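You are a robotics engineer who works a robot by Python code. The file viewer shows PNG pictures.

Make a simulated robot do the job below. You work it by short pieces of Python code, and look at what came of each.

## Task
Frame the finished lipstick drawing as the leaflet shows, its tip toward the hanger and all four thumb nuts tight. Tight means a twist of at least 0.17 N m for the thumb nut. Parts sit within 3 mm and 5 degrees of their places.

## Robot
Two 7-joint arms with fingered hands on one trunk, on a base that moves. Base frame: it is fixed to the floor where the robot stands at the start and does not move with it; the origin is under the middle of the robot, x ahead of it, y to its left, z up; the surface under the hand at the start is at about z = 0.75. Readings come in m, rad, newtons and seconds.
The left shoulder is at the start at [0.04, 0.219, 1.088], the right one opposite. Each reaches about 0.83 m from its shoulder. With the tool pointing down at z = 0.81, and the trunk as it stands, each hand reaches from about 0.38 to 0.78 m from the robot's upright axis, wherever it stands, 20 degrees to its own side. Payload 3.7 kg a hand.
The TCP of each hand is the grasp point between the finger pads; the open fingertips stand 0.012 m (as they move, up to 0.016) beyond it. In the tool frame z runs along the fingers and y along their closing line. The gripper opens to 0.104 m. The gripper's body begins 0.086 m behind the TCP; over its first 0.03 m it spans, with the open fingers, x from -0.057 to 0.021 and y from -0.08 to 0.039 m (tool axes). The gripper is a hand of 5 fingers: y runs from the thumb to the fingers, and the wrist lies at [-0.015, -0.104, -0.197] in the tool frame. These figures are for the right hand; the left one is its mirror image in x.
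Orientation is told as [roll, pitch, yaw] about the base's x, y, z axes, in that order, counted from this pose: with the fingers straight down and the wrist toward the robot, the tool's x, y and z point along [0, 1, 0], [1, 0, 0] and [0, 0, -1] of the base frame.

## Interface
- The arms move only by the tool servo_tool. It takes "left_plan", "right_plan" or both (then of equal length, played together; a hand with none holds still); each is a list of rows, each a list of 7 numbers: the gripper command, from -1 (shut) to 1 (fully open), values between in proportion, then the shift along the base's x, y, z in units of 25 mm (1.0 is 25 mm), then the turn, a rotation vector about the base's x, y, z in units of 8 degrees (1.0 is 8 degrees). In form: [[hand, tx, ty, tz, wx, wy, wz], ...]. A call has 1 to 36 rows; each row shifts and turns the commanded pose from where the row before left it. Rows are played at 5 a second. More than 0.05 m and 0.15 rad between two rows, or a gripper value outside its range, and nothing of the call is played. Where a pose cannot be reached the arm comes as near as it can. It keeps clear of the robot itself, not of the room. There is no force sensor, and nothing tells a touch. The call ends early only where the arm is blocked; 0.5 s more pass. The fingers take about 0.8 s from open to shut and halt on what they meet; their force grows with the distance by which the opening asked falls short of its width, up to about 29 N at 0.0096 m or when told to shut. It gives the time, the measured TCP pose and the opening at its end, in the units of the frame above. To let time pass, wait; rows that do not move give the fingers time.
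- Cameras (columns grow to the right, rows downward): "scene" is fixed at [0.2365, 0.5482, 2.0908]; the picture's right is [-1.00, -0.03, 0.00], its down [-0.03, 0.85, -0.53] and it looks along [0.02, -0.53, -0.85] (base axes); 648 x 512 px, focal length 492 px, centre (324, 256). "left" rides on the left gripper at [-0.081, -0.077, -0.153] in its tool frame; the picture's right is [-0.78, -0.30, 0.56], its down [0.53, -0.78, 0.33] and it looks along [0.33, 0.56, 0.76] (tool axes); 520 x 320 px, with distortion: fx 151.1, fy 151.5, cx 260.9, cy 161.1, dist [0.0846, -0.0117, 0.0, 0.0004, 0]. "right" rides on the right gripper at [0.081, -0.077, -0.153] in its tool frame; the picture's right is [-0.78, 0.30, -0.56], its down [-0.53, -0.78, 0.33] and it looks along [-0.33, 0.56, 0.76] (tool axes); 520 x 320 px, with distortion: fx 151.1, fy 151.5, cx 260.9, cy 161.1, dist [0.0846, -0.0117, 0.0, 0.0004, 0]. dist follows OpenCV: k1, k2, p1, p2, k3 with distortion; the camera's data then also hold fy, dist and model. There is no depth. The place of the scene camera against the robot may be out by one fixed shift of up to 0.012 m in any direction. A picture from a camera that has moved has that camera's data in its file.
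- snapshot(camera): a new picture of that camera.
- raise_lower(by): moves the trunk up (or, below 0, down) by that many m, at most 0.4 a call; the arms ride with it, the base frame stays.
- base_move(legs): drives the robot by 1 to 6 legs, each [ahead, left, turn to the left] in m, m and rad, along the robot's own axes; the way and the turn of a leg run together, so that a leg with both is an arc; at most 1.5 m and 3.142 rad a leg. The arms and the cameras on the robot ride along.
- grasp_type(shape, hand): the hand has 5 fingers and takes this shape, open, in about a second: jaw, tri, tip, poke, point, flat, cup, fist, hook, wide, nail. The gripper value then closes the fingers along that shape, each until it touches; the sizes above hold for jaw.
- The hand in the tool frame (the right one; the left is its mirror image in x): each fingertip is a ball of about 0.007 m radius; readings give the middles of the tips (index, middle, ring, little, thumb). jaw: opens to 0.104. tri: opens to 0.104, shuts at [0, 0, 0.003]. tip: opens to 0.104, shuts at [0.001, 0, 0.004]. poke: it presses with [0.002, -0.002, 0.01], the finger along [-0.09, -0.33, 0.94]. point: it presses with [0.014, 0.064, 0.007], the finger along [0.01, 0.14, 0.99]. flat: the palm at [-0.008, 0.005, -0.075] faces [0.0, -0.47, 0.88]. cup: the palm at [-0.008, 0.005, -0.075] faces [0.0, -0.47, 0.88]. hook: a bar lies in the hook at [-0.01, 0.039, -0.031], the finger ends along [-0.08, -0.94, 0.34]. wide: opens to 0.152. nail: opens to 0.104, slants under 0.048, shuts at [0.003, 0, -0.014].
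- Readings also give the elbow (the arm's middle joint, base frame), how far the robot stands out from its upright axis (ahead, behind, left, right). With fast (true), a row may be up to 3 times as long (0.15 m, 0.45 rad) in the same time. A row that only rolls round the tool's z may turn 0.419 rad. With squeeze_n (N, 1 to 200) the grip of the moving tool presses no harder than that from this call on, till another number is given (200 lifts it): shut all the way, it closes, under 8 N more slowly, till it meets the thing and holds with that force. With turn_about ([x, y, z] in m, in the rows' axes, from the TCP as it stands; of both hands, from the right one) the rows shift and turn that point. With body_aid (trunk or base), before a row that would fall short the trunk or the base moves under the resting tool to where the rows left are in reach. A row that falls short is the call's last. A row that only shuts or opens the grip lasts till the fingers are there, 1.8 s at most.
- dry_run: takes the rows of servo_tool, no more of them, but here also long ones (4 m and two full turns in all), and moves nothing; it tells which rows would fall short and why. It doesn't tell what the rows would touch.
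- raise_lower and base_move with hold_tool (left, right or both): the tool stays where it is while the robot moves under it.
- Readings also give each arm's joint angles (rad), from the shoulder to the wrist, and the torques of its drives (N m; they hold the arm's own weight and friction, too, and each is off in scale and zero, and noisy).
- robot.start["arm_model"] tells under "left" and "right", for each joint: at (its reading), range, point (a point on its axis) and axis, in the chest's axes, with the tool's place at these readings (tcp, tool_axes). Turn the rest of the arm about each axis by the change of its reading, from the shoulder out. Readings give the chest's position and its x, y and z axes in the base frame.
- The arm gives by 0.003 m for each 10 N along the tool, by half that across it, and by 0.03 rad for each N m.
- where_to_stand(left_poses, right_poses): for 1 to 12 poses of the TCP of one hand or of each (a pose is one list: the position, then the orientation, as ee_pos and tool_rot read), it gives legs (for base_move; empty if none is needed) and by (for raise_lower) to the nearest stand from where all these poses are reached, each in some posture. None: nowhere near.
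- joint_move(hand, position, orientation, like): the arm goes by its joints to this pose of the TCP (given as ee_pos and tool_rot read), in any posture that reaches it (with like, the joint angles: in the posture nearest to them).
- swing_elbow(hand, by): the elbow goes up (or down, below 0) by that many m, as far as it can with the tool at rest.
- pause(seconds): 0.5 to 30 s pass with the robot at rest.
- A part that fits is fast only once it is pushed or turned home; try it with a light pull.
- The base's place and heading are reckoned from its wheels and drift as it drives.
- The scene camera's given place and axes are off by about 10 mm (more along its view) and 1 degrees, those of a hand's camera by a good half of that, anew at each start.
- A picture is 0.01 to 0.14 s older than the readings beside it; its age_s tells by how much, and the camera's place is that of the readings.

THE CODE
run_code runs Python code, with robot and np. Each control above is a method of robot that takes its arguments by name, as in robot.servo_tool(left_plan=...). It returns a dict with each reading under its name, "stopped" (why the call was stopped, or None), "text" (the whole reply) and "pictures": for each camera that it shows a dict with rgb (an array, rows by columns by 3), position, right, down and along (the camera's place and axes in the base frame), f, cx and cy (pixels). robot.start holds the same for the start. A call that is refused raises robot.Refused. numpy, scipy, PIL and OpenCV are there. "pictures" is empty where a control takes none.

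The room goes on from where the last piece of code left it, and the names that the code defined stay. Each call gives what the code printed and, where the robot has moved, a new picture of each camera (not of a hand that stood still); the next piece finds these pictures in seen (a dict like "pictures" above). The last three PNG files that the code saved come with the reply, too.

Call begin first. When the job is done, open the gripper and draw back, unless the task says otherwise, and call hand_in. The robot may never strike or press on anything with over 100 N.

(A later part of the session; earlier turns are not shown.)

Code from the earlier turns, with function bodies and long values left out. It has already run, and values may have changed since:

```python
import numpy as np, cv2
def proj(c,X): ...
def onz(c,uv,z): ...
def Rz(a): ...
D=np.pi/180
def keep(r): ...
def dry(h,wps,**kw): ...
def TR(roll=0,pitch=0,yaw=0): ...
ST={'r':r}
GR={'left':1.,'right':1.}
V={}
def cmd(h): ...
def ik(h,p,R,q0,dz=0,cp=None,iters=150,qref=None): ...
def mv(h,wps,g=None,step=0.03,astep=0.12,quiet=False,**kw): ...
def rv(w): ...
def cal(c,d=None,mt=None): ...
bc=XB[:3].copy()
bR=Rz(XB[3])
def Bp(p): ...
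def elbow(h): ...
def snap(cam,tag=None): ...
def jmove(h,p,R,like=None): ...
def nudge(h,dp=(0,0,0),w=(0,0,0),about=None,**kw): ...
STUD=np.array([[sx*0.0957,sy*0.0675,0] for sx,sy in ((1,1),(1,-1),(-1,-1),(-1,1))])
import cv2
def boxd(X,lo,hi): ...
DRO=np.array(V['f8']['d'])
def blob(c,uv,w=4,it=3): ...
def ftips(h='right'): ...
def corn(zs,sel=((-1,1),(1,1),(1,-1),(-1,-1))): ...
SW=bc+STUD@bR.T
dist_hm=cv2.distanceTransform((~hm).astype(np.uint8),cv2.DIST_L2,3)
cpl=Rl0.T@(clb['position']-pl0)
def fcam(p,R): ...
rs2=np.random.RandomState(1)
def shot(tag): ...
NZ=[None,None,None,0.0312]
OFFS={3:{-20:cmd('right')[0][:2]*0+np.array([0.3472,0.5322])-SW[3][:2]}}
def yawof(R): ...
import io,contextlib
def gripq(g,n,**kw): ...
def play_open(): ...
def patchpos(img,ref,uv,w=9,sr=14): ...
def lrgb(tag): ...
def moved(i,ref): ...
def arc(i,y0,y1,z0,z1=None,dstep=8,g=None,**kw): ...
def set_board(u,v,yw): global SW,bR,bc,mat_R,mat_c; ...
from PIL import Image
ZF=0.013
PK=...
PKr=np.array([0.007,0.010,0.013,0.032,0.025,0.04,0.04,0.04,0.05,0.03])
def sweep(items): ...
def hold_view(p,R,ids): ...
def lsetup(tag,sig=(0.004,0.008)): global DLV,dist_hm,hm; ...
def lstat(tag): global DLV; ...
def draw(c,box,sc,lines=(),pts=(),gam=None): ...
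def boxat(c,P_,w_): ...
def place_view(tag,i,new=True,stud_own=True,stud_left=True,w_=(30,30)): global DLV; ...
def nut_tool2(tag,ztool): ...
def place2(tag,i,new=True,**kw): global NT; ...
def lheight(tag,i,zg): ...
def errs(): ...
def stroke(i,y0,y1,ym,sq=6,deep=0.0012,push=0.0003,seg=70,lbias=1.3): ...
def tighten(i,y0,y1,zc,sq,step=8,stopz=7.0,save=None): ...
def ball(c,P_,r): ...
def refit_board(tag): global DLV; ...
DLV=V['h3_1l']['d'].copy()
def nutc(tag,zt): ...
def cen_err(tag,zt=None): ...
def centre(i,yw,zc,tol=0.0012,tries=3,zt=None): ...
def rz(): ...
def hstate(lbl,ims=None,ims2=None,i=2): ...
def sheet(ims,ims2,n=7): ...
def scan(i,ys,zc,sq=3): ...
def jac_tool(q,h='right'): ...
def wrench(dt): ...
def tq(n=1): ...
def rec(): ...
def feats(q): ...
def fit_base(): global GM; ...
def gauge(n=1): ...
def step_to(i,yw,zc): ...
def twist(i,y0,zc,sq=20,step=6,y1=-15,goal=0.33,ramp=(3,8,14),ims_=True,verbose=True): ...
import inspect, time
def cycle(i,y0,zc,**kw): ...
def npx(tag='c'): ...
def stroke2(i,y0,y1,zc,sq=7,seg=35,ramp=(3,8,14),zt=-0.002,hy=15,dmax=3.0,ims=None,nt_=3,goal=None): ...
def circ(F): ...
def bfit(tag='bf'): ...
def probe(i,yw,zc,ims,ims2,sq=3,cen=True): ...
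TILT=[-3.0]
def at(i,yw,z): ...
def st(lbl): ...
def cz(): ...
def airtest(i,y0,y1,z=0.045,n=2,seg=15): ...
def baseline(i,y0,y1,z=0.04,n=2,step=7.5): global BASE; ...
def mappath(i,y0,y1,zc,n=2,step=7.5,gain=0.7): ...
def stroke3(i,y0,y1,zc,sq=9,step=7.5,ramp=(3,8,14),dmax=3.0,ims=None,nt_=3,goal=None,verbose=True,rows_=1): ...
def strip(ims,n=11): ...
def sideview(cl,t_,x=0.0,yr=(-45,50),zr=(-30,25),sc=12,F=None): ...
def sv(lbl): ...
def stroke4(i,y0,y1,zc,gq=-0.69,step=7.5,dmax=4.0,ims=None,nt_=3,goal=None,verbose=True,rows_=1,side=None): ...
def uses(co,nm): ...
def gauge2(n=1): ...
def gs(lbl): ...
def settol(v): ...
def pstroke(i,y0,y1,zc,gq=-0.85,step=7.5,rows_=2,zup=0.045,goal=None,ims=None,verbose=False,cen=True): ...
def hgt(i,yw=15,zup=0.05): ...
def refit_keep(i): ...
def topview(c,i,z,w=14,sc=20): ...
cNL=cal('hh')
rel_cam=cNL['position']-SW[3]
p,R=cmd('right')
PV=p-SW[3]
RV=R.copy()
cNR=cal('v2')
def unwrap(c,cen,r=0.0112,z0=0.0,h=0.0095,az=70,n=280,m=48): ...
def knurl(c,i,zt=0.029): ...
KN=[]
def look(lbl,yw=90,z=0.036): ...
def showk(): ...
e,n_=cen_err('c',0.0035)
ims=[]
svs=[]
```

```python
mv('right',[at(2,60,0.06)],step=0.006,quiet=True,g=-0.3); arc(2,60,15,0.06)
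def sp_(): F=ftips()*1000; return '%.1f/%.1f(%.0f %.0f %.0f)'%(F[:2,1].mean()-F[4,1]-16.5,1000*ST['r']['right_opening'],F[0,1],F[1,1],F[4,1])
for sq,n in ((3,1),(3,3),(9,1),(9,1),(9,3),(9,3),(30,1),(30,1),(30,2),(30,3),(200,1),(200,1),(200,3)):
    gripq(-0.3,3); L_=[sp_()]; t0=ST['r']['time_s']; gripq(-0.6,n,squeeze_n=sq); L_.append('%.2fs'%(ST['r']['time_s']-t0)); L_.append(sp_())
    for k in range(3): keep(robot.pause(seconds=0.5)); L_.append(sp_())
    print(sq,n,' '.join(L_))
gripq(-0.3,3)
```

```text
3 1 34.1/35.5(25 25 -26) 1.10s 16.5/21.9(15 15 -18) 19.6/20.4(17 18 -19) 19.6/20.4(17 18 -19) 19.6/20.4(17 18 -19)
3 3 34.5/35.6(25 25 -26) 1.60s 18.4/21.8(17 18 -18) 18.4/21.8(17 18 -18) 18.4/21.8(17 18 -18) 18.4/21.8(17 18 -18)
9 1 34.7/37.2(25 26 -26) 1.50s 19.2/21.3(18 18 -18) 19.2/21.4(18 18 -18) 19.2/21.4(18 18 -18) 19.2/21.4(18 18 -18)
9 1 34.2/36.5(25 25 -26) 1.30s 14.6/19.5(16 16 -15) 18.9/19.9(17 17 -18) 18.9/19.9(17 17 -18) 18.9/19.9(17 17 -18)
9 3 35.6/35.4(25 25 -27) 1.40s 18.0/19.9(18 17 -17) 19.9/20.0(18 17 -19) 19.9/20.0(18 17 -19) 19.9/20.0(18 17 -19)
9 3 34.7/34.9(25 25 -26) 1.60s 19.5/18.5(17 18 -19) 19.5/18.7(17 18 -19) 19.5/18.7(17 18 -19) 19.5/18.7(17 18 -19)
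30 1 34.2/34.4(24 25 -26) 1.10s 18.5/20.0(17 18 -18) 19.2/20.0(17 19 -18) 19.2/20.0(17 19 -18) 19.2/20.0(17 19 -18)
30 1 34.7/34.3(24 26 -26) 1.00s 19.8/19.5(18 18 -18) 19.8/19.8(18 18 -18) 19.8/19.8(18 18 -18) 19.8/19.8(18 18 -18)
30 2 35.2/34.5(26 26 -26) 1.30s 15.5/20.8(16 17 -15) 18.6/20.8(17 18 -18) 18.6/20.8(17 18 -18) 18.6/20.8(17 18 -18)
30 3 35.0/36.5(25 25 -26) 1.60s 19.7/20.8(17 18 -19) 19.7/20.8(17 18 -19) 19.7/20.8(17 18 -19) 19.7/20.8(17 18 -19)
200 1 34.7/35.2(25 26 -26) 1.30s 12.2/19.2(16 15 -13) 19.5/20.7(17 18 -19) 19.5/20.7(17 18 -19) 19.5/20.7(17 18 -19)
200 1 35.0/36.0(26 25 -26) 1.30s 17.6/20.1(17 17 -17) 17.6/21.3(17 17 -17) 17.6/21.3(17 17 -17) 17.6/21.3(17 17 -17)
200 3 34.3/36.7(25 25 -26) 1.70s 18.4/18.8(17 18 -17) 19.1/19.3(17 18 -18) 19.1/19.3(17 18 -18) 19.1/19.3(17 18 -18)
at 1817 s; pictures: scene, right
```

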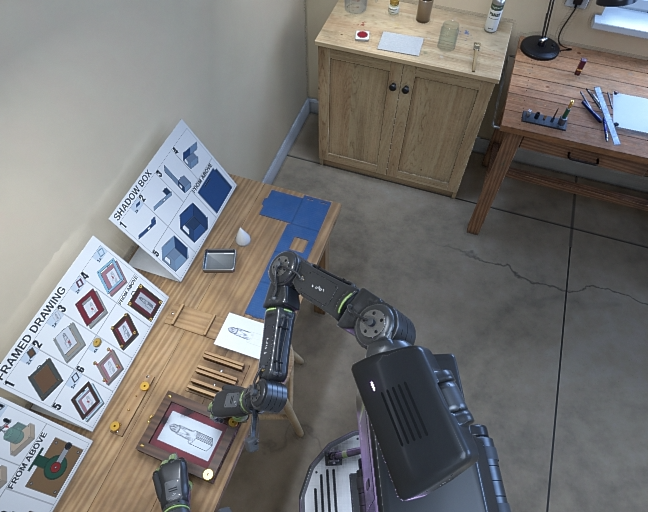

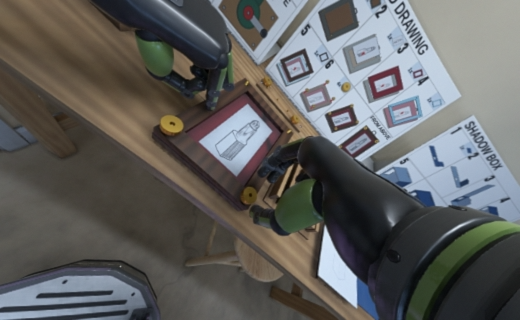

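```python
mv('right',[at(2,7.5,0.045)],step=0.005,quiet=True); snap('right','c'); e,n_=cen_err('c',0.0457-0.029); print(np.round(e*1000,1),n_)
for k in OFFS[2]: OFFS[2][k]=OFFS[2][k]+0.7*e
step_to(2,7.5,0.045); gripq(-0.85,3,squeeze_n=30); keep(robot.pause(seconds=1))
crops=[]; raw=[]
def lc(lbl):
    snap('left','tl'); V['tl']['d']=DLV.copy(); cl=cal('tl'); raw.append(np.asarray(cl['rgb']).astype(np.float32)); print(lbl,'read %.1f'%(rz()*1000),np.round(gauge2(2),2),cz())
for z_ in (0.045,0.037,0.033,0.030,0.045):
    mv('right',[at(2,7.5,z_)],step=0.003,quiet=True); lc('cmd %.0f'%(z_*1000))
def reg(a,b,box):
    x0,y0,x1,y1=box; w=np.eye(2,3,dtype=np.float32); cv2.findTransformECC(a[y0:y1,x0:x1].mean(2),b[y0:y1,x0:x1].mean(2),w,cv2.MOTION_TRANSLATION,(3,100,1e-6),None,1); return w[:,2]
for b in raw:
    s=reg(raw[0],b,(300,112,380,170)); bb=cv2.warpAffine(b,np.float32([[1,0,s[0]],[0,1,s[1]]]),(520,320),flags=cv2.INTER_CUBIC|cv2.WARP_INVERSE_MAP); print(np.round(s,2))
    t=cv2.resize(np.clip(255*(np.clip(bb[75:115,328:372],0,255)/255)**0.6,0,255).astype(np.uint8),None,fx=8,fy=8,interpolation=cv2.INTER_CUBIC)
    cv2.line(t,(60,255),(300,135),(0,255,255),1); crops.append(t)
Image.fromarray(np.hstack(crops)).save('a.png')
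```

```text
[ 0.2 -1.8] 279
cmd 45 read 42.7 [-0.12  0.45  1.04 -0.    0.01 -0.08] 1190.5
cmd 37 read 39.0 [ 0.3  -0.89  8.48  0.    0.01  0.04] 1190.5
cmd 33 read 38.5 [ 1.34 -1.57 11.14 -0.    0.   -0.01] 1190.9
cmd 30 read 38.6 [ 1.84 -1.35 18.07 -0.    0.    0.09] 1190.4
cmd 45 read 43.3 [ 0.17 -0.25 -0.19  0.    0.01  0.04] 1190.8
[-0.  0.]
[-0.05  0.  ]
[-0.25  0.05]
[-0.35  0.11]
[ 0.05 -0.02]
at 1827 s; pictures: scene, right, a.png
```

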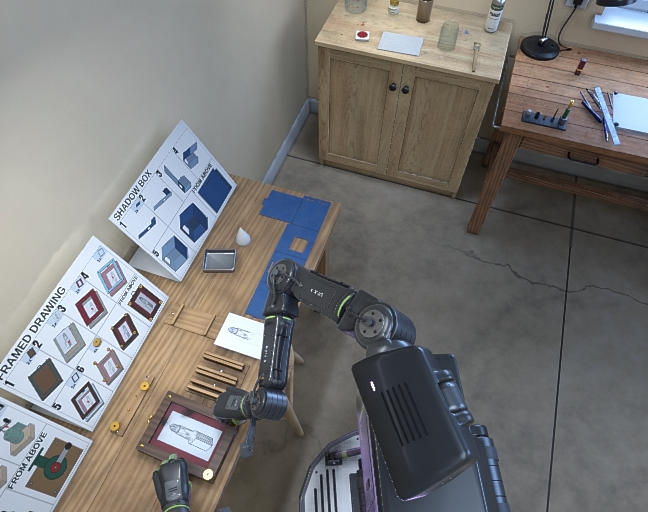

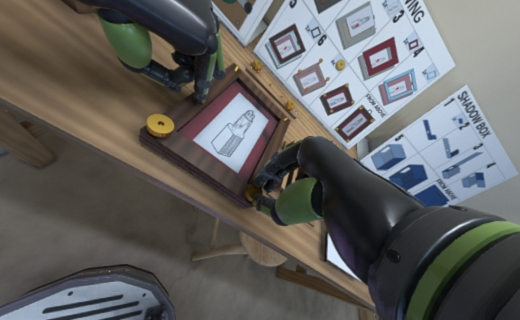

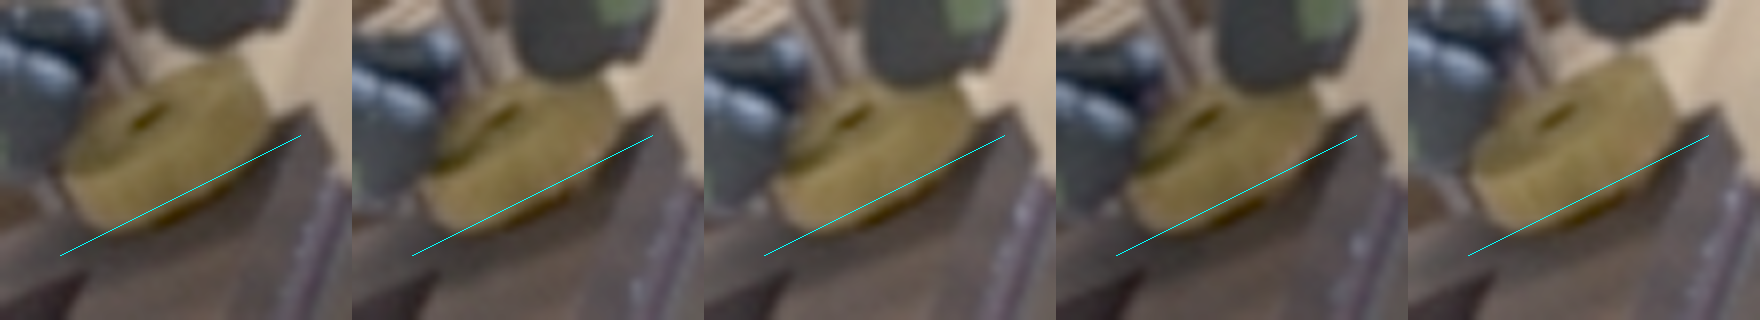

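```python
ZO=[-0.0012]; NCLIMB=[0]
def close_on(i,yw,zc,sq,gq=-0.8,ramp=(3,7,11,15,20),tries=3):
    for t_ in range(tries):
        ok=True
        for k,s_ in enumerate([r_ for r_ in ramp if r_<sq-1.5]+[sq]):
            gripq(gq,3 if k==0 else 1,squeeze_n=s_)
            if rz()>zc+ZO[0]+0.004: ok=False; break
        if ok: return True
        NCLIMB[0]+=1; print('      climbed on closing at',s_,'N, read %.1f'%(rz()*1000)); play_open(); step_to(i,yw,zc)
    return False
def stroke6(i,y0,y1,zr,sq=5,gq=-0.8,step=7.5,dmax=5.0,ims=None,goal=None,verbose=True,rows_=1,series=0):
    yc=yawof(cmd('right')[1]); t_0=ST['r']['time_s']; zt=zr-NZ[i]; sg=np.sign(y1-y0)
    if GR['right']<-0.5: play_open()
    shot('ref'); zc=zr-ZO[0]
    mv('right',[at(i,yc,zc+0.004)],step=0.005,quiet=True); ez=[errs()[0][2]]; arc(i,yc,y0-sg*step,zc+0.004); ez.append(errs()[0][2]); step_to(i,y0,zc); ez.append(errs()[0][2])
    ZO[0]=0.7*ZO[0]+0.3*np.mean(ez)/1000
    for k in range(3):
        snap('right','c'); e,n_=cen_err('c',zt); assert 200<n_<450 and np.linalg.norm(e)<0.008,('lost the nut',e,n_)
        for kk in OFFS[i]: OFFS[i][kk]=OFFS[i][kk]+(0.6 if np.linalg.norm(e)>0.0014 else 0.2)*e
        if np.linalg.norm(e)<0.0014: break
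        step_to(i,y0,zc)
    r0_=rz()
    if not close_on(i,y0,zc,sq,gq): return 'noclose',0,0,[]
    ys=np.arange(y0,y1+0.1*sg,sg*step*rows_); why='end'; n0=None; rows=[]; MZ=[]; EZ=[]; SP=[]; NN=[]
    for k,y_ in enumerate(ys):
        if k: arc(i,ys[k-1],y_,zc,dstep=step+0.01)
        w=gauge2(); t7=ST['r']['right_joint torques'][6]; n1,a1=npx(); n0=n1 if n0 is None else n0; F=ftips()*1000; sp=F[:2,1].mean()-F[4,1]; ep,ew=errs(); MZ.append(w[5]); EZ.append(rz()*1000); SP.append(sp); NN.append(n1)
        rows.append('      %4.0f nut %s span %.1f open %.1f read %.1f cz %.1f yawerr %.2f t7 %.2f Mz %.2f F %s tips %s'%(y_,np.round(n1,1),sp,1000*ST['r']['right_opening'],rz()*1000,cz(),ew[2],t7,w[5],np.round(w[:3],0),np.round(F[[0,1,4]],1).tolist()))
        if ims is not None: ims.append(draw(cal('c'),(238,160,292,220),3))
        if rz()>zr+0.004 or ST['r']['stopped']: why='climb'; NCLIMB[0]+=1; break
        if np.linalg.norm(n1-n0)>dmax: why='drift'; break
        if goal and len(MZ)>1 and np.mean(MZ[-2:])>goal: why='goal'; break
    if series and why in('end','goal'):
        L_=[]
        for k in range(series): keep(robot.pause(seconds=0.5)); L_.append(gauge2()[5])
        print('      held',np.round(L_,2))
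    t1=tq(2); play_open(); t0=tq(2); w,sd=wrench(t1-t0); d_,q_=moved(i,'refl'); e2,_n=(snap('right','c'),cen_err('c',zt))[1]
    if why=='end' and np.linalg.norm(e2)<0.005:
        for kk in OFFS[i]: OFFS[i][kk]=OFFS[i][kk]+0.3*e2*np.clip((y0-kk)/(y0-y1),0,1)
    print('e',np.round(e*1000,1),'read %.1f'%(r0_*1000),'|',why,'at',y_,'released %.3f'%w[5],'F',np.round(w[:3],1),'e2',np.round(e2*1000,1),'moved %.1f %.2f'%(d_,q_),'%.0f s'%(ST['r']['time_s']-t_0))
    if verbose: print('\n'.join(rows))
    else: print('      Mz',np.round(MZ,2).tolist(),'read %.1f..%.1f'%(min(EZ),max(EZ)),'span %.1f..%.1f'%(SP[0],SP[-1]),'nut',np.round(NN[0],1),np.round(NN[-1],1))
    return why,w[5],d_,MZ
TILT[0]=-1.0; gripq(-0.3,2); hgt(2,15)
ims=[]
for k in range(2):
    r=stroke6(2,52.5,-15,0.0264,sq=6,ims=ims); hgt(2,-15)
    if r[2]>4: break
strip(ims,10)
```

```text
height 30.30 side -0.5 [346.16  89.08] dk 41
      climbed on closing at 6 N, read 35.0
e [-0.5  0.2] read 27.1 | end at -15.0 released 0.010 F [3.4 0.7 6.7] e2 [-0.4  4.2] moved 2.2 0.96 18 s
        52 nut [6.6 1. ] span 24.0 open 13.0 read 28.6 cz 1188.0 yawerr 0.05 t7 0.15 Mz 0.06 F [5. 0. 8.] tips [[9.7, 13.4, 4.7], [-9.0, 11.1, 2.6], [-2.4, -11.8, 2.0]]
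        45 nut [7.9 1.9] span 22.6 open 11.7 read 28.4 cz 1187.9 yawerr 0.05 t7 0.12 Mz 0.05 F [4. 2. 8.] tips [[11.3, 15.4, 3.9], [-8.9, 8.5, 2.3], [-2.5, -10.7, 2.3]]
        38 nut [7.3 0.5] span 24.5 open 9.6 read 29.9 cz 1189.3 yawerr 0.22 t7 0.04 Mz 0.05 F [2. 2. 9.] tips [[9.6, 14.1, 5.9], [-10.2, 9.7, 3.0], [-1.8, -12.6, 3.1]]
        30 nut [ 6.8 -0.5] span 25.9 open 12.1 read 27.1 cz 1189.0 yawerr 0.39 t7 -0.15 Mz -0.08 F [-1. -0.  6.] tips [[9.5, 13.0, 3.4], [-8.5, 10.8, 3.7], [-0.5, -14.0, 3.3]]
        22 nut [ 8.  -0.2] span 24.6 open 8.6 read 28.1 cz 1189.3 yawerr 0.20 t7 0.08 Mz 0.06 F [ 3.  3. 11.] tips [[10.3, 14.1, 5.0], [-10.1, 8.7, 3.0], [-2.0, -13.2, 2.7]]
        15 nut [ 6.1 -0.1] span 25.6 open 6.7 read 27.5 cz 1189.2 yawerr 0.37 t7 0.06 Mz 0.01 F [3. 2. 9.] tips [[9.7, 12.7, 4.9], [-9.2, 10.9, 4.6], [-2.4, -13.8, 3.1]]
         8 nut [5.6 0.2] span 25.6 open 6.4 read 26.9 cz 1190.6 yawerr 0.13 t7 0.13 Mz 0.09 F [3. 1. 7.] tips [[9.7, 12.7, 4.9], [-9.2, 10.9, 4.6], [-2.4, -13.8, 3.1]]
         0 nut [5.6 0.2] span 27.2 open 6.9 read 28.0 cz 1190.5 yawerr 0.29 t7 0.05 Mz -0.00 F [3. 2. 9.] tips [[9.7, 12.7, 4.9], [-9.2, 10.9, 4.6], [-1.9, -15.4, 3.9]]
        -8 nut [ 7.5 -0. ] span 27.8 open 6.9 read 30.0 cz 1190.5 yawerr 0.01 t7 0.01 Mz 0.01 F [ 3.  1. 12.] tips [[11.4, 14.9, 5.3], [-10.3, 10.3, 3.9], [-0.4, -15.2, 4.5]]
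       -15 nut [6.4 0.2] span 25.6 open 6.7 read 26.9 cz 1190.4 yawerr -0.06 t7 0.05 Mz -0.00 F [3. 1. 7.] tips [[9.9, 12.5, 4.9], [-9.1, 11.2, 3.8], [-2.0, -13.8, 4.3]]
   height 30.00 side -1.3 [346.64  89.64] dk 39
e [-1.1  0.6] read 26.3 | climb at 37.5 released 0.054 F [ 3.8 -0.8 16.7] e2 [-0.6  1.4] moved 0.9 0.96 10 s
        52 nut [4.9 1.8] span 26.6 open 13.9 read 28.4 cz 1189.2 yawerr 0.34 t7 0.06 Mz 0.06 F [2. 1. 8.] tips [[10.2, 14.1, 4.2], [-8.8, 13.4, 3.4], [1.2, -12.8, 1.6]]
        45 nut [8.5 0.7] span 22.9 open 13.1 read 29.6 cz 1190.6 yawerr 0.39 t7 0.01 Mz -0.05 F [ 4. -0. 11.] tips [[9.3, 15.0, 4.2], [-8.9, 8.7, 3.0], [-0.8, -11.1, 1.6]]
        38 nut [12.3 -6.5] span 17.7 open 11.4 read 32.7 cz 1190.6 yawerr 0.45 t7 -0.03 Mz 0.02 F [ 3. -2. 16.] tips [[8.0, 9.1, 2.8], [-8.9, 8.7, 3.0], [0.4, -8.8, 1.3]]
   height 30.20 side -1.7 [346.79  89.72] dk 39
at 1861 s; pictures: scene, right, a.png
```

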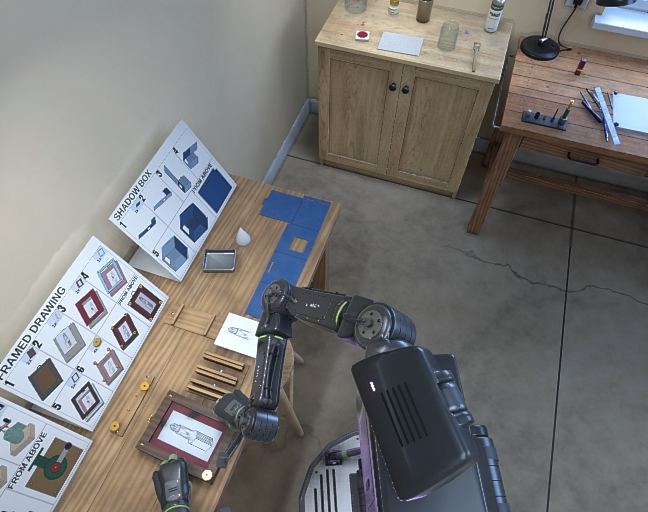

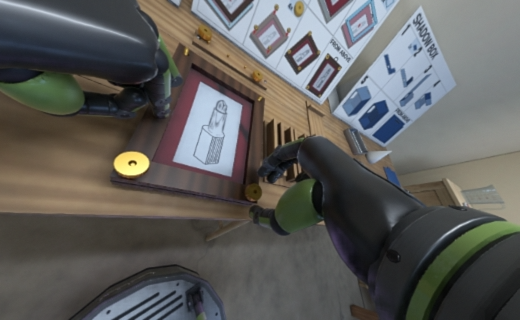

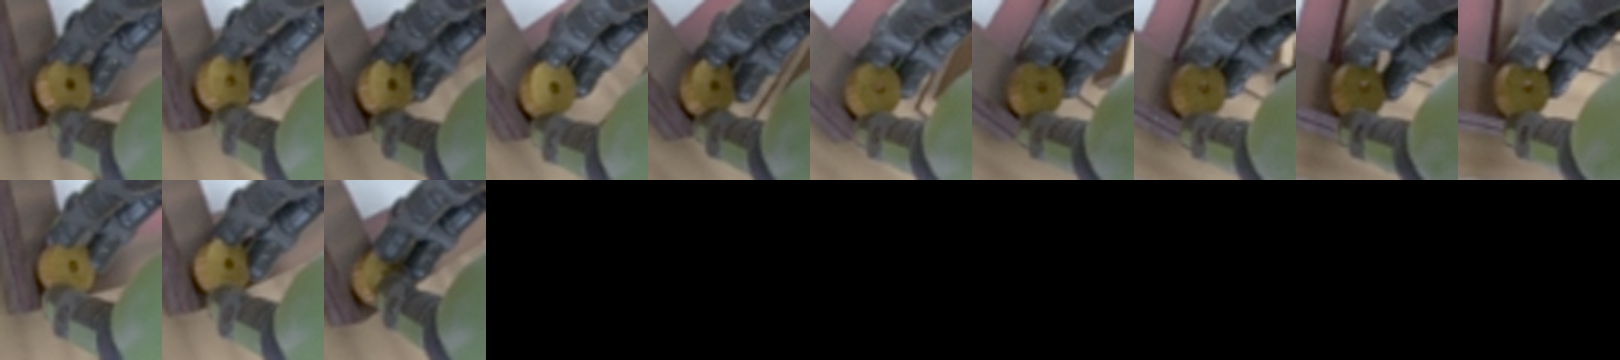

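```python
print(np.round(PK,3).tolist(),np.round(PKr,3)); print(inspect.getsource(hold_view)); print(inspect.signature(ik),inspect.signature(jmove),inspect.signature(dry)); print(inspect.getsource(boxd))
cl=cal('hhl'); RCL=cl['tool'][1].T@cl['R'] if cl['R'].shape==(3,3) else None; print(np.round(RCL,2),np.round(cl['tool'][1].T@cl['R'].T,2))
print(np.round(ST['r']['left_joint angles'],2), robot.start['arm_model']['left']['range'])
```

```text
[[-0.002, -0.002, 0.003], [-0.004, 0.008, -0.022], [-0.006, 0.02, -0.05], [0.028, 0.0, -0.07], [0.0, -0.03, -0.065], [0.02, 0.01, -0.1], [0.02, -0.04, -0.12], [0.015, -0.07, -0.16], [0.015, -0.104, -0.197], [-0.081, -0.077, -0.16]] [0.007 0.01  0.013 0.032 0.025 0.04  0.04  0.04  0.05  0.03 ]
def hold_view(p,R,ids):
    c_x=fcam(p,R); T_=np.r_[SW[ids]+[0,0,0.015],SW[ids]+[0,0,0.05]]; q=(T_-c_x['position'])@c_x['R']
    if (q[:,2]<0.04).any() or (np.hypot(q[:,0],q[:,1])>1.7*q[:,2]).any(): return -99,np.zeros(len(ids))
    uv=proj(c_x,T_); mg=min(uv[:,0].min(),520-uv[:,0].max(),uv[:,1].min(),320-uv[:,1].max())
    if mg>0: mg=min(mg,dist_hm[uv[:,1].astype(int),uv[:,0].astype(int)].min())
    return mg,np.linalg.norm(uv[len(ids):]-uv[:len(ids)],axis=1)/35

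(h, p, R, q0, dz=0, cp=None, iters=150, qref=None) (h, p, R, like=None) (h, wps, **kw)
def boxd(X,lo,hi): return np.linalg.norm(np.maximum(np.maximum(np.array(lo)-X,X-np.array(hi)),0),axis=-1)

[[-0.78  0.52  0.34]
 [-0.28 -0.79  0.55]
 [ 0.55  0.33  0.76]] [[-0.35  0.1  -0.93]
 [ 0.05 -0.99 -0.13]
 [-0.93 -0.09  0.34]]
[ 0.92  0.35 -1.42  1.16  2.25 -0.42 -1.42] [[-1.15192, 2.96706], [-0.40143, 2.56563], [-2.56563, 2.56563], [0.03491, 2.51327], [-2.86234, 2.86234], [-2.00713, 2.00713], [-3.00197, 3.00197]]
at 1861 s; pictures: none, as the robot has not moved
```

```python
from scipy.spatial.transform import Rotation as ROT_
SP_,SR_=sweep([(SW[2][:2],(-20,70),(0.79,0.82))]); qL=np.array(ST['r']['left_joint angles']); pA,RA_=cmd('left')
def clearall(p,R,el=None):
    X=p+PK@R.T; r_=PKr
    if el is not None: X=np.r_[X,X[8]+np.outer([0.2,0.4,0.6,0.8],el-X[8])]; r_=np.r_[PKr,[0.048]*4]
    d1=(np.linalg.norm(X[:,None]-SP_[None],axis=2)-r_[:,None]-SR_[None]).min(); d2=(boxd(X,(0.405,0.675,0.7),(0.535,0.83,0.885))-r_).min(); d3=(boxd(X,(0.305,-1,0.6),(1,0.97,0.752))-r_).min()
    d5=(boxd((X-bc)@bR,(-0.112,-0.084,-0.02),(0.112,0.084,0.03))-r_).min(); d6=(np.hypot(X[:,0]+0.079,X[:,1]-0.357)-0.19-r_).min()
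    return min(d1,d2,d3,d5,d6,(0.93-X[:,1]-r_).min())
cand=[]; T_=SW[2]+[0,0,0.018]
for k in range(60000):
    R_=ROT_.random(random_state=k).as_matrix() if k%2 else RA_@rv(rs2.normal(size=3)*0.6)
    az=rs2.uniform(120,200)*D; ds=rs2.uniform(0.06,0.11); C_=T_+[ds*np.cos(az),ds*np.sin(az),rs2.uniform(-0.004,0.006)]; p_=C_-R_@cpl
    c_x=fcam(p_,R_); q=(T_-c_x['position'])@c_x['R']
    if q[2]<0.03 or abs(q[0])>1.3*q[2] or abs(q[1])>0.7*q[2]: continue
    uv=proj(c_x,T_)[0]
    if not(40<uv[0]<480 and 40<uv[1]<280) or dist_hm[int(uv[1]),int(uv[0])]<40: continue
    d=clearall(p_,R_)
    if d<0.012: continue
    res_=np.linalg.norm(np.diff(proj(c_x,np.array([T_,T_+[0,0,0.001]])),axis=0)); ang=np.linalg.norm(ROT_.from_matrix(R_@RA_.T).as_rotvec())
    cand.append((res_-1.0*ang,p_,R_,res_,d,ang,uv))
cand.sort(key=lambda t:-t[0]); print(len(cand)); VP=[]
for t in cand[:200]:
    q,ep,er,el=ik('left',t[1],t[2],qL)
    if ep<0.001 and er<0.01 and el[1]<0.87 and clearall(t[1],t[2],el)>0.012:
        VP.append((t[1],t[2],q)); print(len(VP)-1,np.round(t[1],3),'cam',np.round(t[1]+t[2]@cpl,3),'px/mm %.2f clear %.3f turn %.0f'%(t[3],t[4],t[5]/D),np.round(t[6]),'z',np.round(t[2][:,2],2),np.round(q,2),np.round(el,2))
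        if len(VP)>=8: break
```

```text
17
at 1861 s; pictures: none, as the robot has not moved
```

```python
cand=[]; RR_=ROT_.random(200000,random_state=1).as_matrix(); RCL=cal('hhl')['tool'][1].T@cal('hhl')['R']; t0=time.time()
az=rs2.uniform(110,215,len(RR_))*D; ds=rs2.uniform(0.06,0.125,len(RR_)); C_all=T_+np.c_[ds*np.cos(az),ds*np.sin(az),rs2.uniform(-0.004,0.012,len(RR_))]
qq=np.einsum('ni,nij->nj',T_-C_all,RR_@RCL); okk=(qq[:,2]>0.03)&(abs(qq[:,0])<1.4*qq[:,2])&(abs(qq[:,1])<0.8*qq[:,2]); print(okk.sum())
for R_,C_ in zip(RR_[okk],C_all[okk]):
    p_=C_-R_@cpl; d=clearall(p_,R_)
    if d<0.01: continue
    c_x=fcam(p_,R_); uv=proj(c_x,T_)[0]
    if not(30<uv[0]<490 and 30<uv[1]<290) or dist_hm[int(uv[1]),int(uv[0])]<28: continue
    res_=np.linalg.norm(np.diff(proj(c_x,np.array([T_,T_+[0,0,0.001]])),axis=0)); ang=np.linalg.norm(ROT_.from_matrix(R_@RA_.T).as_rotvec()); cand.append((res_-1.5*ang,p_,R_,res_,d,ang,uv))
cand.sort(key=lambda t:-t[0]); print(len(cand),time.time()-t0); VP=[]
for t in cand[:120]:
    q,ep,er,el=ik('left',t[1],t[2],qL)
    if ep<0.001 and er<0.01 and el[1]<0.87 and clearall(t[1],t[2],el)>0.01:
        VP.append((t[1],t[2],q)); print(len(VP)-1,np.round(t[1],3),'cam',np.round(t[1]+t[2]@cpl,3),'px/mm %.2f clear %.3f turn %.0f'%(t[3],t[4],t[5]/D),np.round(t[6]),'z',np.round(t[2][:,2],2),np.round(q,2),np.round(el,2))
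        if len(VP)>=8: break
for t in cand[:6]: print(np.round(t[1],3),'cam',np.round(t[1]+t[2]@cpl,3),'px/mm %.2f clear %.3f turn %.0f'%(t[3],t[4],t[5]/D),np.round(t[6]),'z',np.round(t[2][:,2],2))
```

```text
34032
216 7.313008546829224
0 [0.269 0.369 0.656] cam [0.284 0.489 0.795] px/mm 4.45 clear 0.016 turn 136 [490. 162.] z [ 0.16 -0.96 -0.24] [ 0.99  0.07 -2.31  1.24  2.23  0.13  1.38] [0.08 0.69 1.01]
1 [0.461 0.442 0.831] cam [0.287 0.487 0.792] px/mm 1.93 clear 0.010 turn 41 [368. 103.] z [ 0.83 -0.38 -0.41] [ 0.4  -0.19 -0.35  0.93  1.9  -0.88 -2.45] [0.01 0.57 0.91]
2 [0.271 0.352 0.663] cam [0.292 0.48  0.793] px/mm 4.39 clear 0.011 turn 136 [471. 145.] z [ 0.1  -0.98 -0.17] [ 0.35  0.14 -1.14  1.17  1.2  -0.6   1.35] [-0.05  0.65  0.9 ]
3 [0.251 0.33  0.683] cam [0.287 0.472 0.794] px/mm 3.82 clear 0.014 turn 130 [432.  57.] z [-0.09 -1.   -0.01] [ 0.3   0.07 -0.99  1.04  1.54 -0.79  0.77] [-0.05  0.62  0.89]
4 [0.352 0.261 0.853] cam [0.285 0.42  0.789] px/mm 3.56 clear 0.012 turn 132 [435. 158.] z [ 0.84 -0.43  0.32] [ 0.55  0.04 -1.47  1.38 -0.45  0.09 -1.29] [0.01 0.64 0.92]
5 [0.259 0.332 0.681] cam [0.273 0.48  0.79 ] px/mm 3.73 clear 0.024 turn 150 [471. 150.] z [ 0.25 -0.97 -0.06] [ 0.89  0.12 -2.16  1.29  2.11  0.1   1.58] [0.06 0.7  0.98]
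6 [0.34  0.257 0.843] cam [0.257 0.413 0.788] px/mm 2.86 clear 0.015 turn 132 [464. 178.] z [ 0.88 -0.37  0.29] [ 1.18 -0.23 -2.39  1.44  2.14  0.81 -2.98] [0.14 0.62 1.06]
7 [0.281 0.286 0.706] cam [0.272 0.447 0.795] px/mm 3.56 clear 0.015 turn 159 [442. 113.] z [ 0.4  -0.92  0.06] [ 0.8   0.05 -2.06  1.27  2.28  0.2   1.47] [0.06 0.67 0.96]
[0.459 0.486 0.849] cam [0.293 0.44  0.784] px/mm 4.55 clear 0.014 turn 58 [438.  53.] z [ 0.97  0.04 -0.26]
[0.358 0.505 0.873] cam [0.27  0.37  0.784] px/mm 5.12 clear 0.020 turn 98 [444. 276.] z [0.91 0.37 0.16]
[0.462 0.483 0.845] cam [0.29  0.457 0.786] px/mm 3.63 clear 0.017 turn 53 [417.  33.] z [ 0.95  0.   -0.31]
[0.426 0.517 0.844] cam [0.258 0.463 0.793] px/mm 3.22 clear 0.010 turn 58 [485. 109.] z [ 0.96 -0.07 -0.25]
[0.393 0.507 0.866] cam [0.238 0.444 0.787] px/mm 3.42 clear 0.013 turn 73 [475. 222.] z [ 0.99 -0.14  0.03]
[0.394 0.474 0.873] cam [0.264 0.376 0.786] px/mm 3.77 clear 0.011 turn 87 [365. 285.] z [0.99 0.04 0.16]
at 1861 s; pictures: none, as the robot has not moved
```

```python
KN=[]; TILT[0]=-2.0; refit_keep(2)
def showk():
    rows=[]
    for lbl,a,b,im in KN:
        u,g=a; v=u.mean(2); v=v-cv2.GaussianBlur(v,(0,0),sigmaX=14,sigmaY=0.1); t=np.vstack([np.clip(u*1.6,0,255),np.repeat(np.clip(128+v*9,0,255)[...,None],3,2)]).astype(np.uint8); t=cv2.resize(t,(1120,150),interpolation=cv2.INTER_CUBIC)
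        for x_ in range(0,1120,80): cv2.line(t,(x_,68),(x_,82),(0,255,255),1)
        rows.append(np.hstack([cv2.resize(im,(150,150)),t]))
    Image.fromarray(np.vstack(rows[-9:])).save('a.png')
look('a')
for k in range(5): pstroke(2,45,37.5,0.0335,rows_=1); look('p')
showk()
```

```text
board [444. 462.] yaw 0.67 n [32] med 0.09
   studs moved [[2.0, -2.9], [-1.3, -3.0], [-1.4, 1.6], [1.9, 1.7]]
end at 37.5 e [0.2 0.4] Mz [0.01, 0.03] F [ 1.4  0.2 12.4] read 37.7..37.8 moved 0.3 0.99 7 s
end at 37.5 e [1.  0.3] Mz [-0.06, 0.06] F [ 2.3  1.9 12.7] read 38.5..38.7 moved 0.1 1.00 7 s
end at 37.5 e [ 0.5 -0.8] Mz [-0.07, -0.05] F [ 0.5 -0.5 10.9] read 37.3..38.2 moved 0.2 1.00 7 s
end at 37.5 e [-0.6  0.5] Mz [-0.13, -0.05] F [ 1.4  1.4 12.1] read 36.9..38.3 moved 0.2 0.99 7 s
end at 37.5 e [0.1 0.2] Mz [-0.0, -0.09] F [ 1.7  1.6 12.9] read 37.0..37.0 moved 0.3 0.99 8 s
at 1941 s; pictures: scene, right, a.png
```

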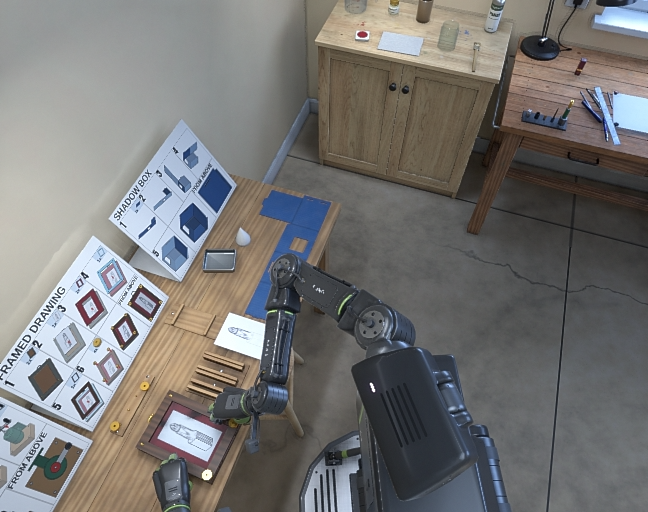

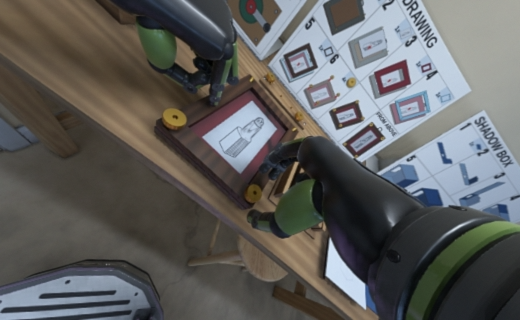

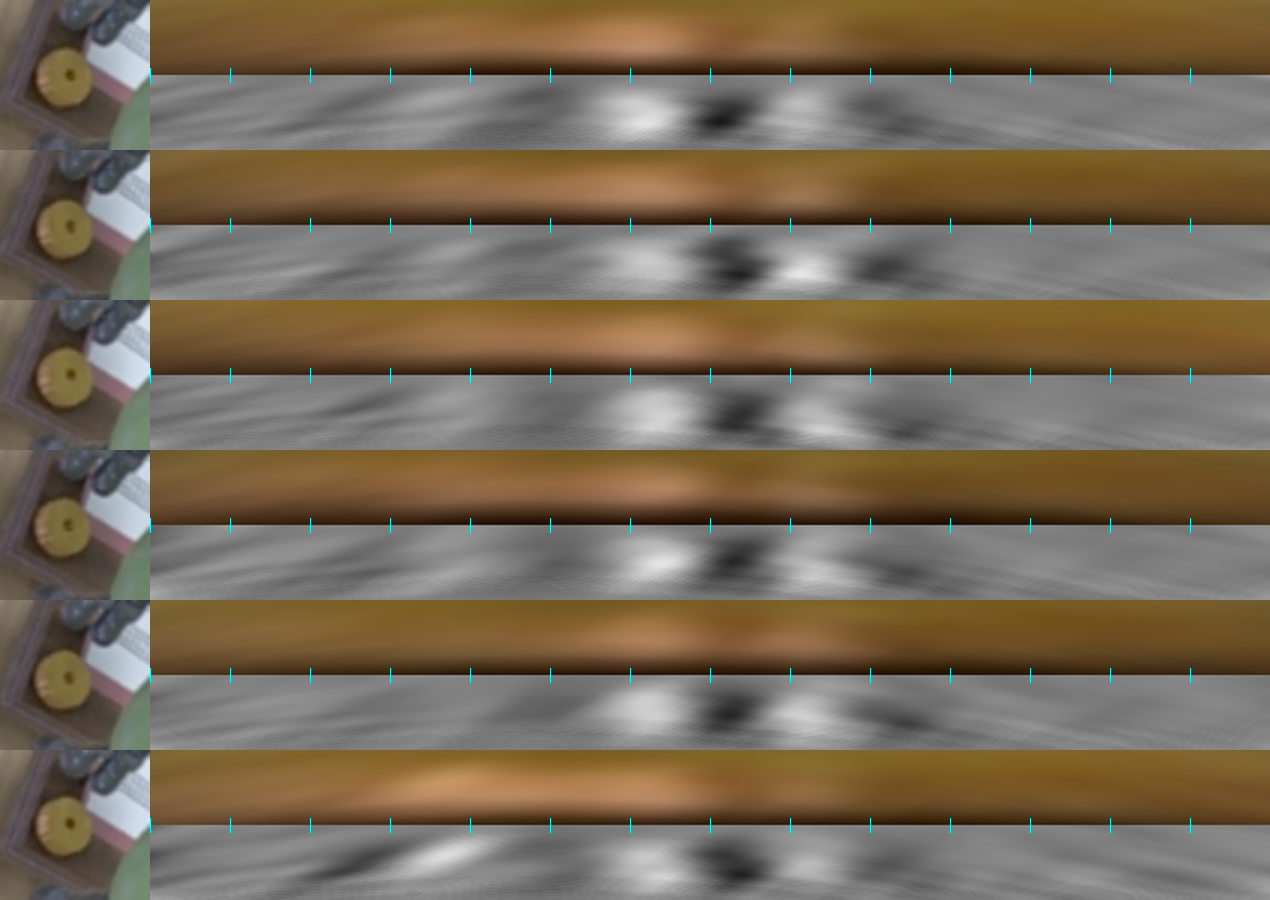

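```python
nudge('left',(0,0,0.018),step=0.004); TILT[0]=-1.0
def lshift(ref):
    d=[]; snap('left','w'); V['w']['d']=DLV.copy(); V[ref]['d']=DLV.copy()
    for P_ in (SW[3]+[0,0,0.028],): o=patchpos(lrgb('w'),lrgb(ref),proj(cal(ref),P_)[0]); d.append((np.round(o[0],1).tolist(),round(float(o[1]),2)))
    return d
def row_(lbl,ims=None):
    w=gauge2(); t7=ST['r']['right_joint torques'][6]; n1,a1=npx(); F=ftips()*1000; sp=F[:2,1].mean()-F[4,1]; ep,ew=errs()
    print('  ',lbl,'nut %s span %.1f open %.1f read %.1f yawerr %.2f t7 %.2f Mz %.2f F %s tips %s'%(np.round(n1,1),sp,1000*ST['r']['right_opening'],rz()*1000,ew[2],t7,w[5],np.round(w[:3],0),np.round(F[[0,1,4]],1).tolist()),lshift('refl'))
    if ims is not None: ims.append(draw(cal('c'),(238,160,292,220),3))
    return rz(),np.linalg.norm(lshift('refl')[0][0])
zc=0.0270-ZO[0]
mv('right',[at(2,30,0.04)],step=0.005,astep=0.13,quiet=True,g=-0.3); mv('right',[at(2,30,zc+0.002)],step=0.004,quiet=True); step_to(2,22.5,zc)
for k in range(3):
    snap('right','c'); e,n_=cen_err('c',0.027-0.029); print(np.round(e*1000,1),n_)
    if np.linalg.norm(e)<0.001: break
    for kk in OFFS[2]: OFFS[2][kk]=OFFS[2][kk]+0.7*e
    step_to(2,22.5,zc)
shot('ref'); ims=[]; row_('open',ims)
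gripq(-1,3,squeeze_n=3); z_,d_=row_('3 N',ims)
if z_<0.030:
    gripq(-1,1,squeeze_n=7); z_,d_=row_('7 N',ims)
    for y_ in (15,7.5,0,-7.5):
        if z_>0.031 or d_>9: break
        step_to(2,y_,zc); z_,d_=row_('yaw %.1f'%y_,ims)
play_open(); row_('open',ims); strip(ims,8)
```

```text
[-0.6  0.9] 325
[0.2 0.8] 325
   open nut [2.1 2.7] span 51.4 open 35.4 read 26.7 yawerr 0.26 t7 0.10 Mz 0.16 F [ 0. -1.  2.] tips [[8.9, 24.9, 3.9], [-8.4, 25.6, 3.9], [-0.1, -26.1, 3.0]] [([0.0, -0.0], 1.0)]
   3 N nut [3.7 2.5] span 25.8 open 8.3 read 26.1 yawerr 0.03 t7 -0.02 Mz -0.12 F [4. 0. 5.] tips [[8.6, 14.7, 4.2], [-8.9, 9.9, 3.5], [-2.3, -13.5, 2.8]] [([-0.6, 1.0], 0.97)]
   7 N nut [6.6 1.7] span 19.9 open 7.4 read 26.9 yawerr 0.20 t7 0.31 Mz 0.15 F [6. 5. 9.] tips [[9.8, 14.5, 3.5], [-9.9, 6.5, 1.3], [-2.7, -9.4, 3.9]] [([-1.1, 2.1], 0.98)]
   yaw 15.0 nut [7.1 2.1] span 19.9 open 5.9 read 25.7 yawerr 0.08 t7 0.16 Mz -0.02 F [5. 4. 7.] tips [[9.1, 15.6, 5.6], [-9.1, 6.0, 2.1], [-3.2, -9.1, 3.1]] [([-2.7, 2.7], 0.95)]
   yaw 7.5 nut [7.7 2.4] span 20.5 open 6.3 read 26.8 yawerr 0.19 t7 0.33 Mz 0.07 F [ 9.  6. 12.] tips [[9.7, 16.5, 5.9], [-9.7, 6.4, 1.5], [-3.2, -9.1, 3.1]] [([-6.3, 4.8], 0.98)]
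   yaw 0.0 nut [17.4 -2. ] span 9.2 open 4.1 read 26.9 yawerr 0.24 t7 0.27 Mz 0.12 F [ 7. -1.  6.] tips [[8.2, 9.8, 2.7], [-9.3, 5.8, 1.2], [-0.2, -1.4, 0.9]] [([10.0, -2.9], 0.39)]
   open nut [19.2 -1.4] span 51.1 open 36.0 read 27.1 yawerr 0.18 t7 -0.03 Mz 0.00 F [0. 1. 5.] tips [[9.2, 26.1, 3.6], [-8.0, 24.5, 4.5], [-0.7, -25.8, 3.4]] [([8.2, -0.6], 0.37)]
at 1953 s; pictures: scene, right, left, a.png
```

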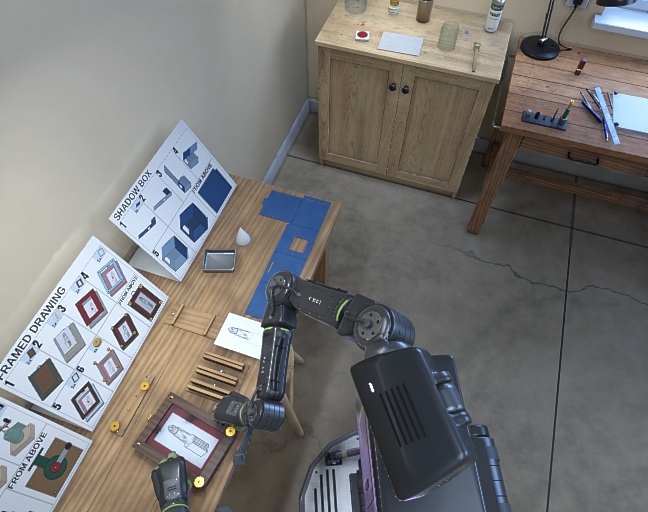

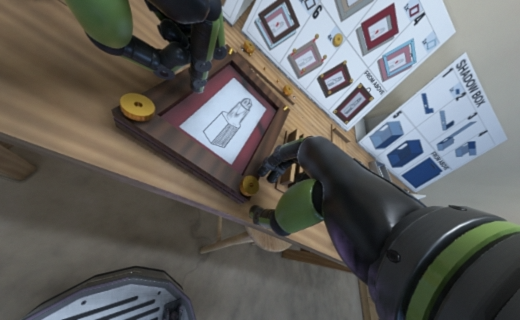

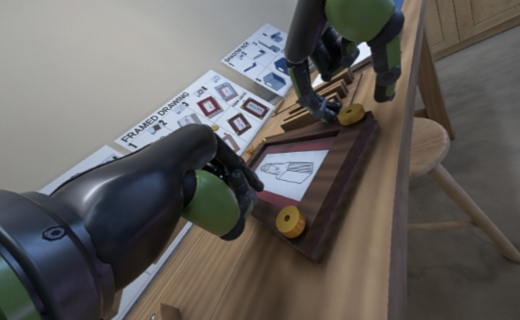

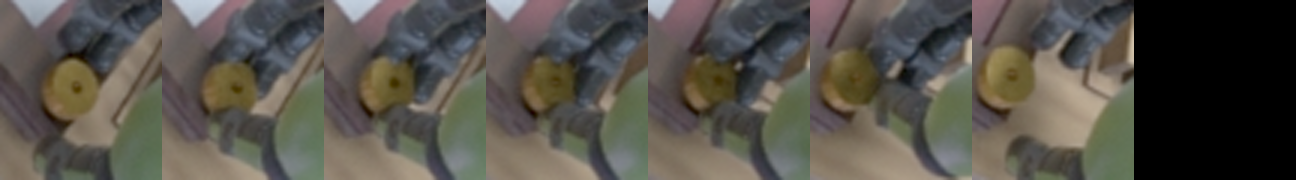

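```python
nudge('right',(0,0,0.035),step=0.006); p,R=cmd('right'); mv('right',[(p+[-0.01,-0.02,0],TR(0,0,15))],step=0.02,astep=0.14,quiet=True)
snap('scene','r1s'); cs1=cal('r1s')
def nutpos_scene(cs,guess):
    g=np.asarray(cs['rgb']).astype(np.float32); m=(g[...,0]>1.5*g[...,2])&(g[...,1]>1.2*g[...,2])&(g[...,0]>190)|(g.min(2)>200)&(g[...,0]>245)
    return m
Image.fromarray(draw(cs1,(115,375,265,505),8,lines=[corn((ZF,))[[0,1,2,3,0]]])).save('a.png')
print(proj(cs1,SW+[0,0,0.027]))
```

```text
[[140.2645 443.0489]
 [169.5964 393.8793]
 [233.7737 422.6116]
 [207.2117 474.9888]]
at 1956 s; pictures: scene, right, a.png
```

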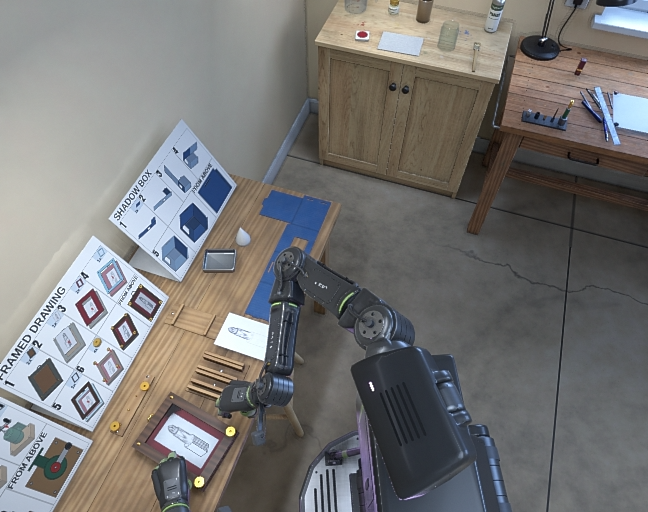

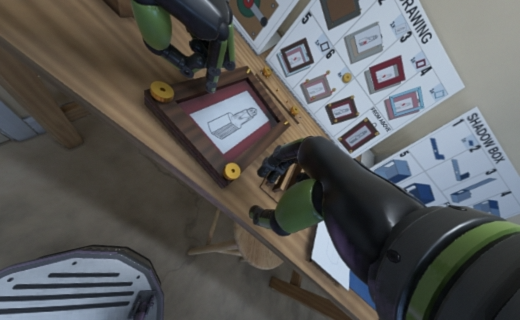

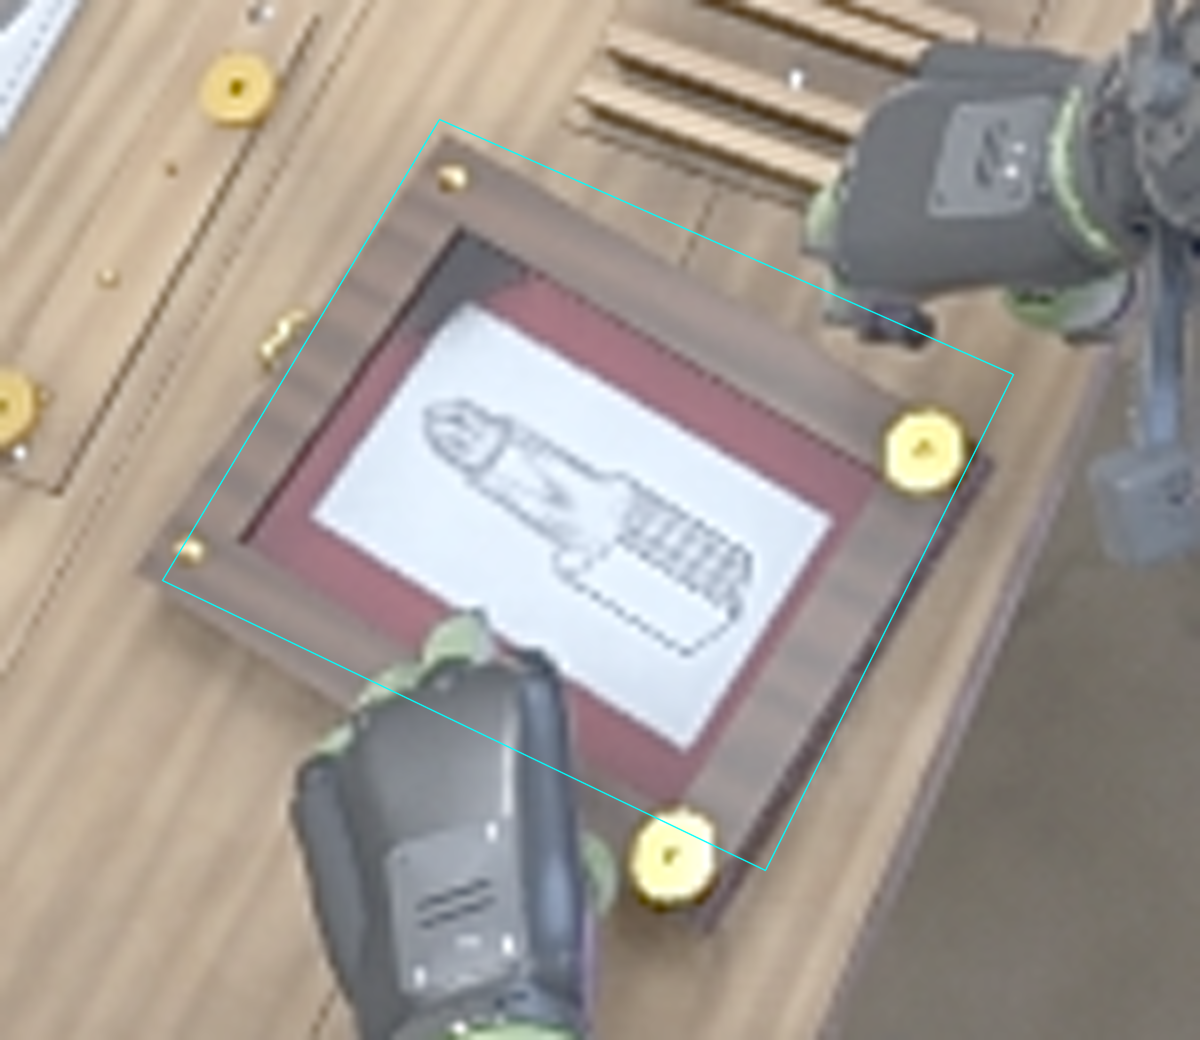

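```python
def board_from(pNR,pNL,cs):
    X=np.array([np.ravel(onz(cs,[np.array(u)-0.5],bc[2]+0.028))[:3] for u in (pNR,pNL)]); d=X[1]-X[0]; yw_=np.arctan2(-d[0],d[1]); cen_=X.mean(0)-Rz(yw_)@(STUD[2]+STUD[3])/2; set_board(cen_[0],cen_[1],yw_); print(np.round(cen_,4),yw_/D)
board_from((230.6,431.3),(199.4,482.2),cs1); bfit()
def lpress(xy=(-0.024,0.066),depth=0.0075,sig=True):
    with contextlib.redirect_stdout(io.StringIO()): lsetup('l0',sig=(0.006,0.01))
    tipw=lstat('l1'); d_=(bc+bR@[xy[0],xy[1],ZF+0.007])-tipw; print(np.round(d_*1000,1)); assert np.linalg.norm(d_)<0.06 and d_[2]<0
    if np.hypot(*d_[:2])>0.003 and d_[2]>-0.008: nudge('left',(0,0,0.008),step=0.004); d_[2]-=0.008
    nudge('left',(d_[0],d_[1],0),step=0.008); nudge('left',(0,0,d_[2]+0.003),step=0.005); tipw=lstat('l2')
    d_=(bc+bR@[xy[0],xy[1],ZF+0.007])-tipw; nudge('left',(d_[0],d_[1],d_[2]-0.002),step=0.002); nudge('left',(0,0,-depth+0.001),step=0.002); lstat('l4')
lpress()
```

```text
[0.4481 0.4748 0.7941] -4.441781399178505
   board [447.4 475.1] yaw -5.13 n [38] med 0.22
   studs moved [[0.0, -0.9], [-1.6, -0.8], [-1.4, 1.5], [0.2, 1.4]]
l1 cmd z 800.0 err [2.5 2.3 2.5] tip on board [-39.3  47.6  31.1] tip in tool [-3.1 -0.2  3.1] tq [12.8 -1.2  7.2  4.1  0.1  0.3  0.2]
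[ 16.9  17.  -11.1]
l2 cmd z 791.9 err [2.3 1.  3.7] tip on board [-20.4  65.3  24.6] tip in tool [-3.1 -0.2  3.1] tq [13.1 -1.2  6.7  4.8  0.2  0.2  0.1]
l4 cmd z 778.8 err [ 2.1  1.  10.7] tip on board [-24.4  66.5  16.9] tip in tool [-3.1 -0.2  3.1] tq [ 7.8  1.   0.6  1.8 -0.6  0.   0. ]
at 1959 s; pictures: scene, left, a.png
```

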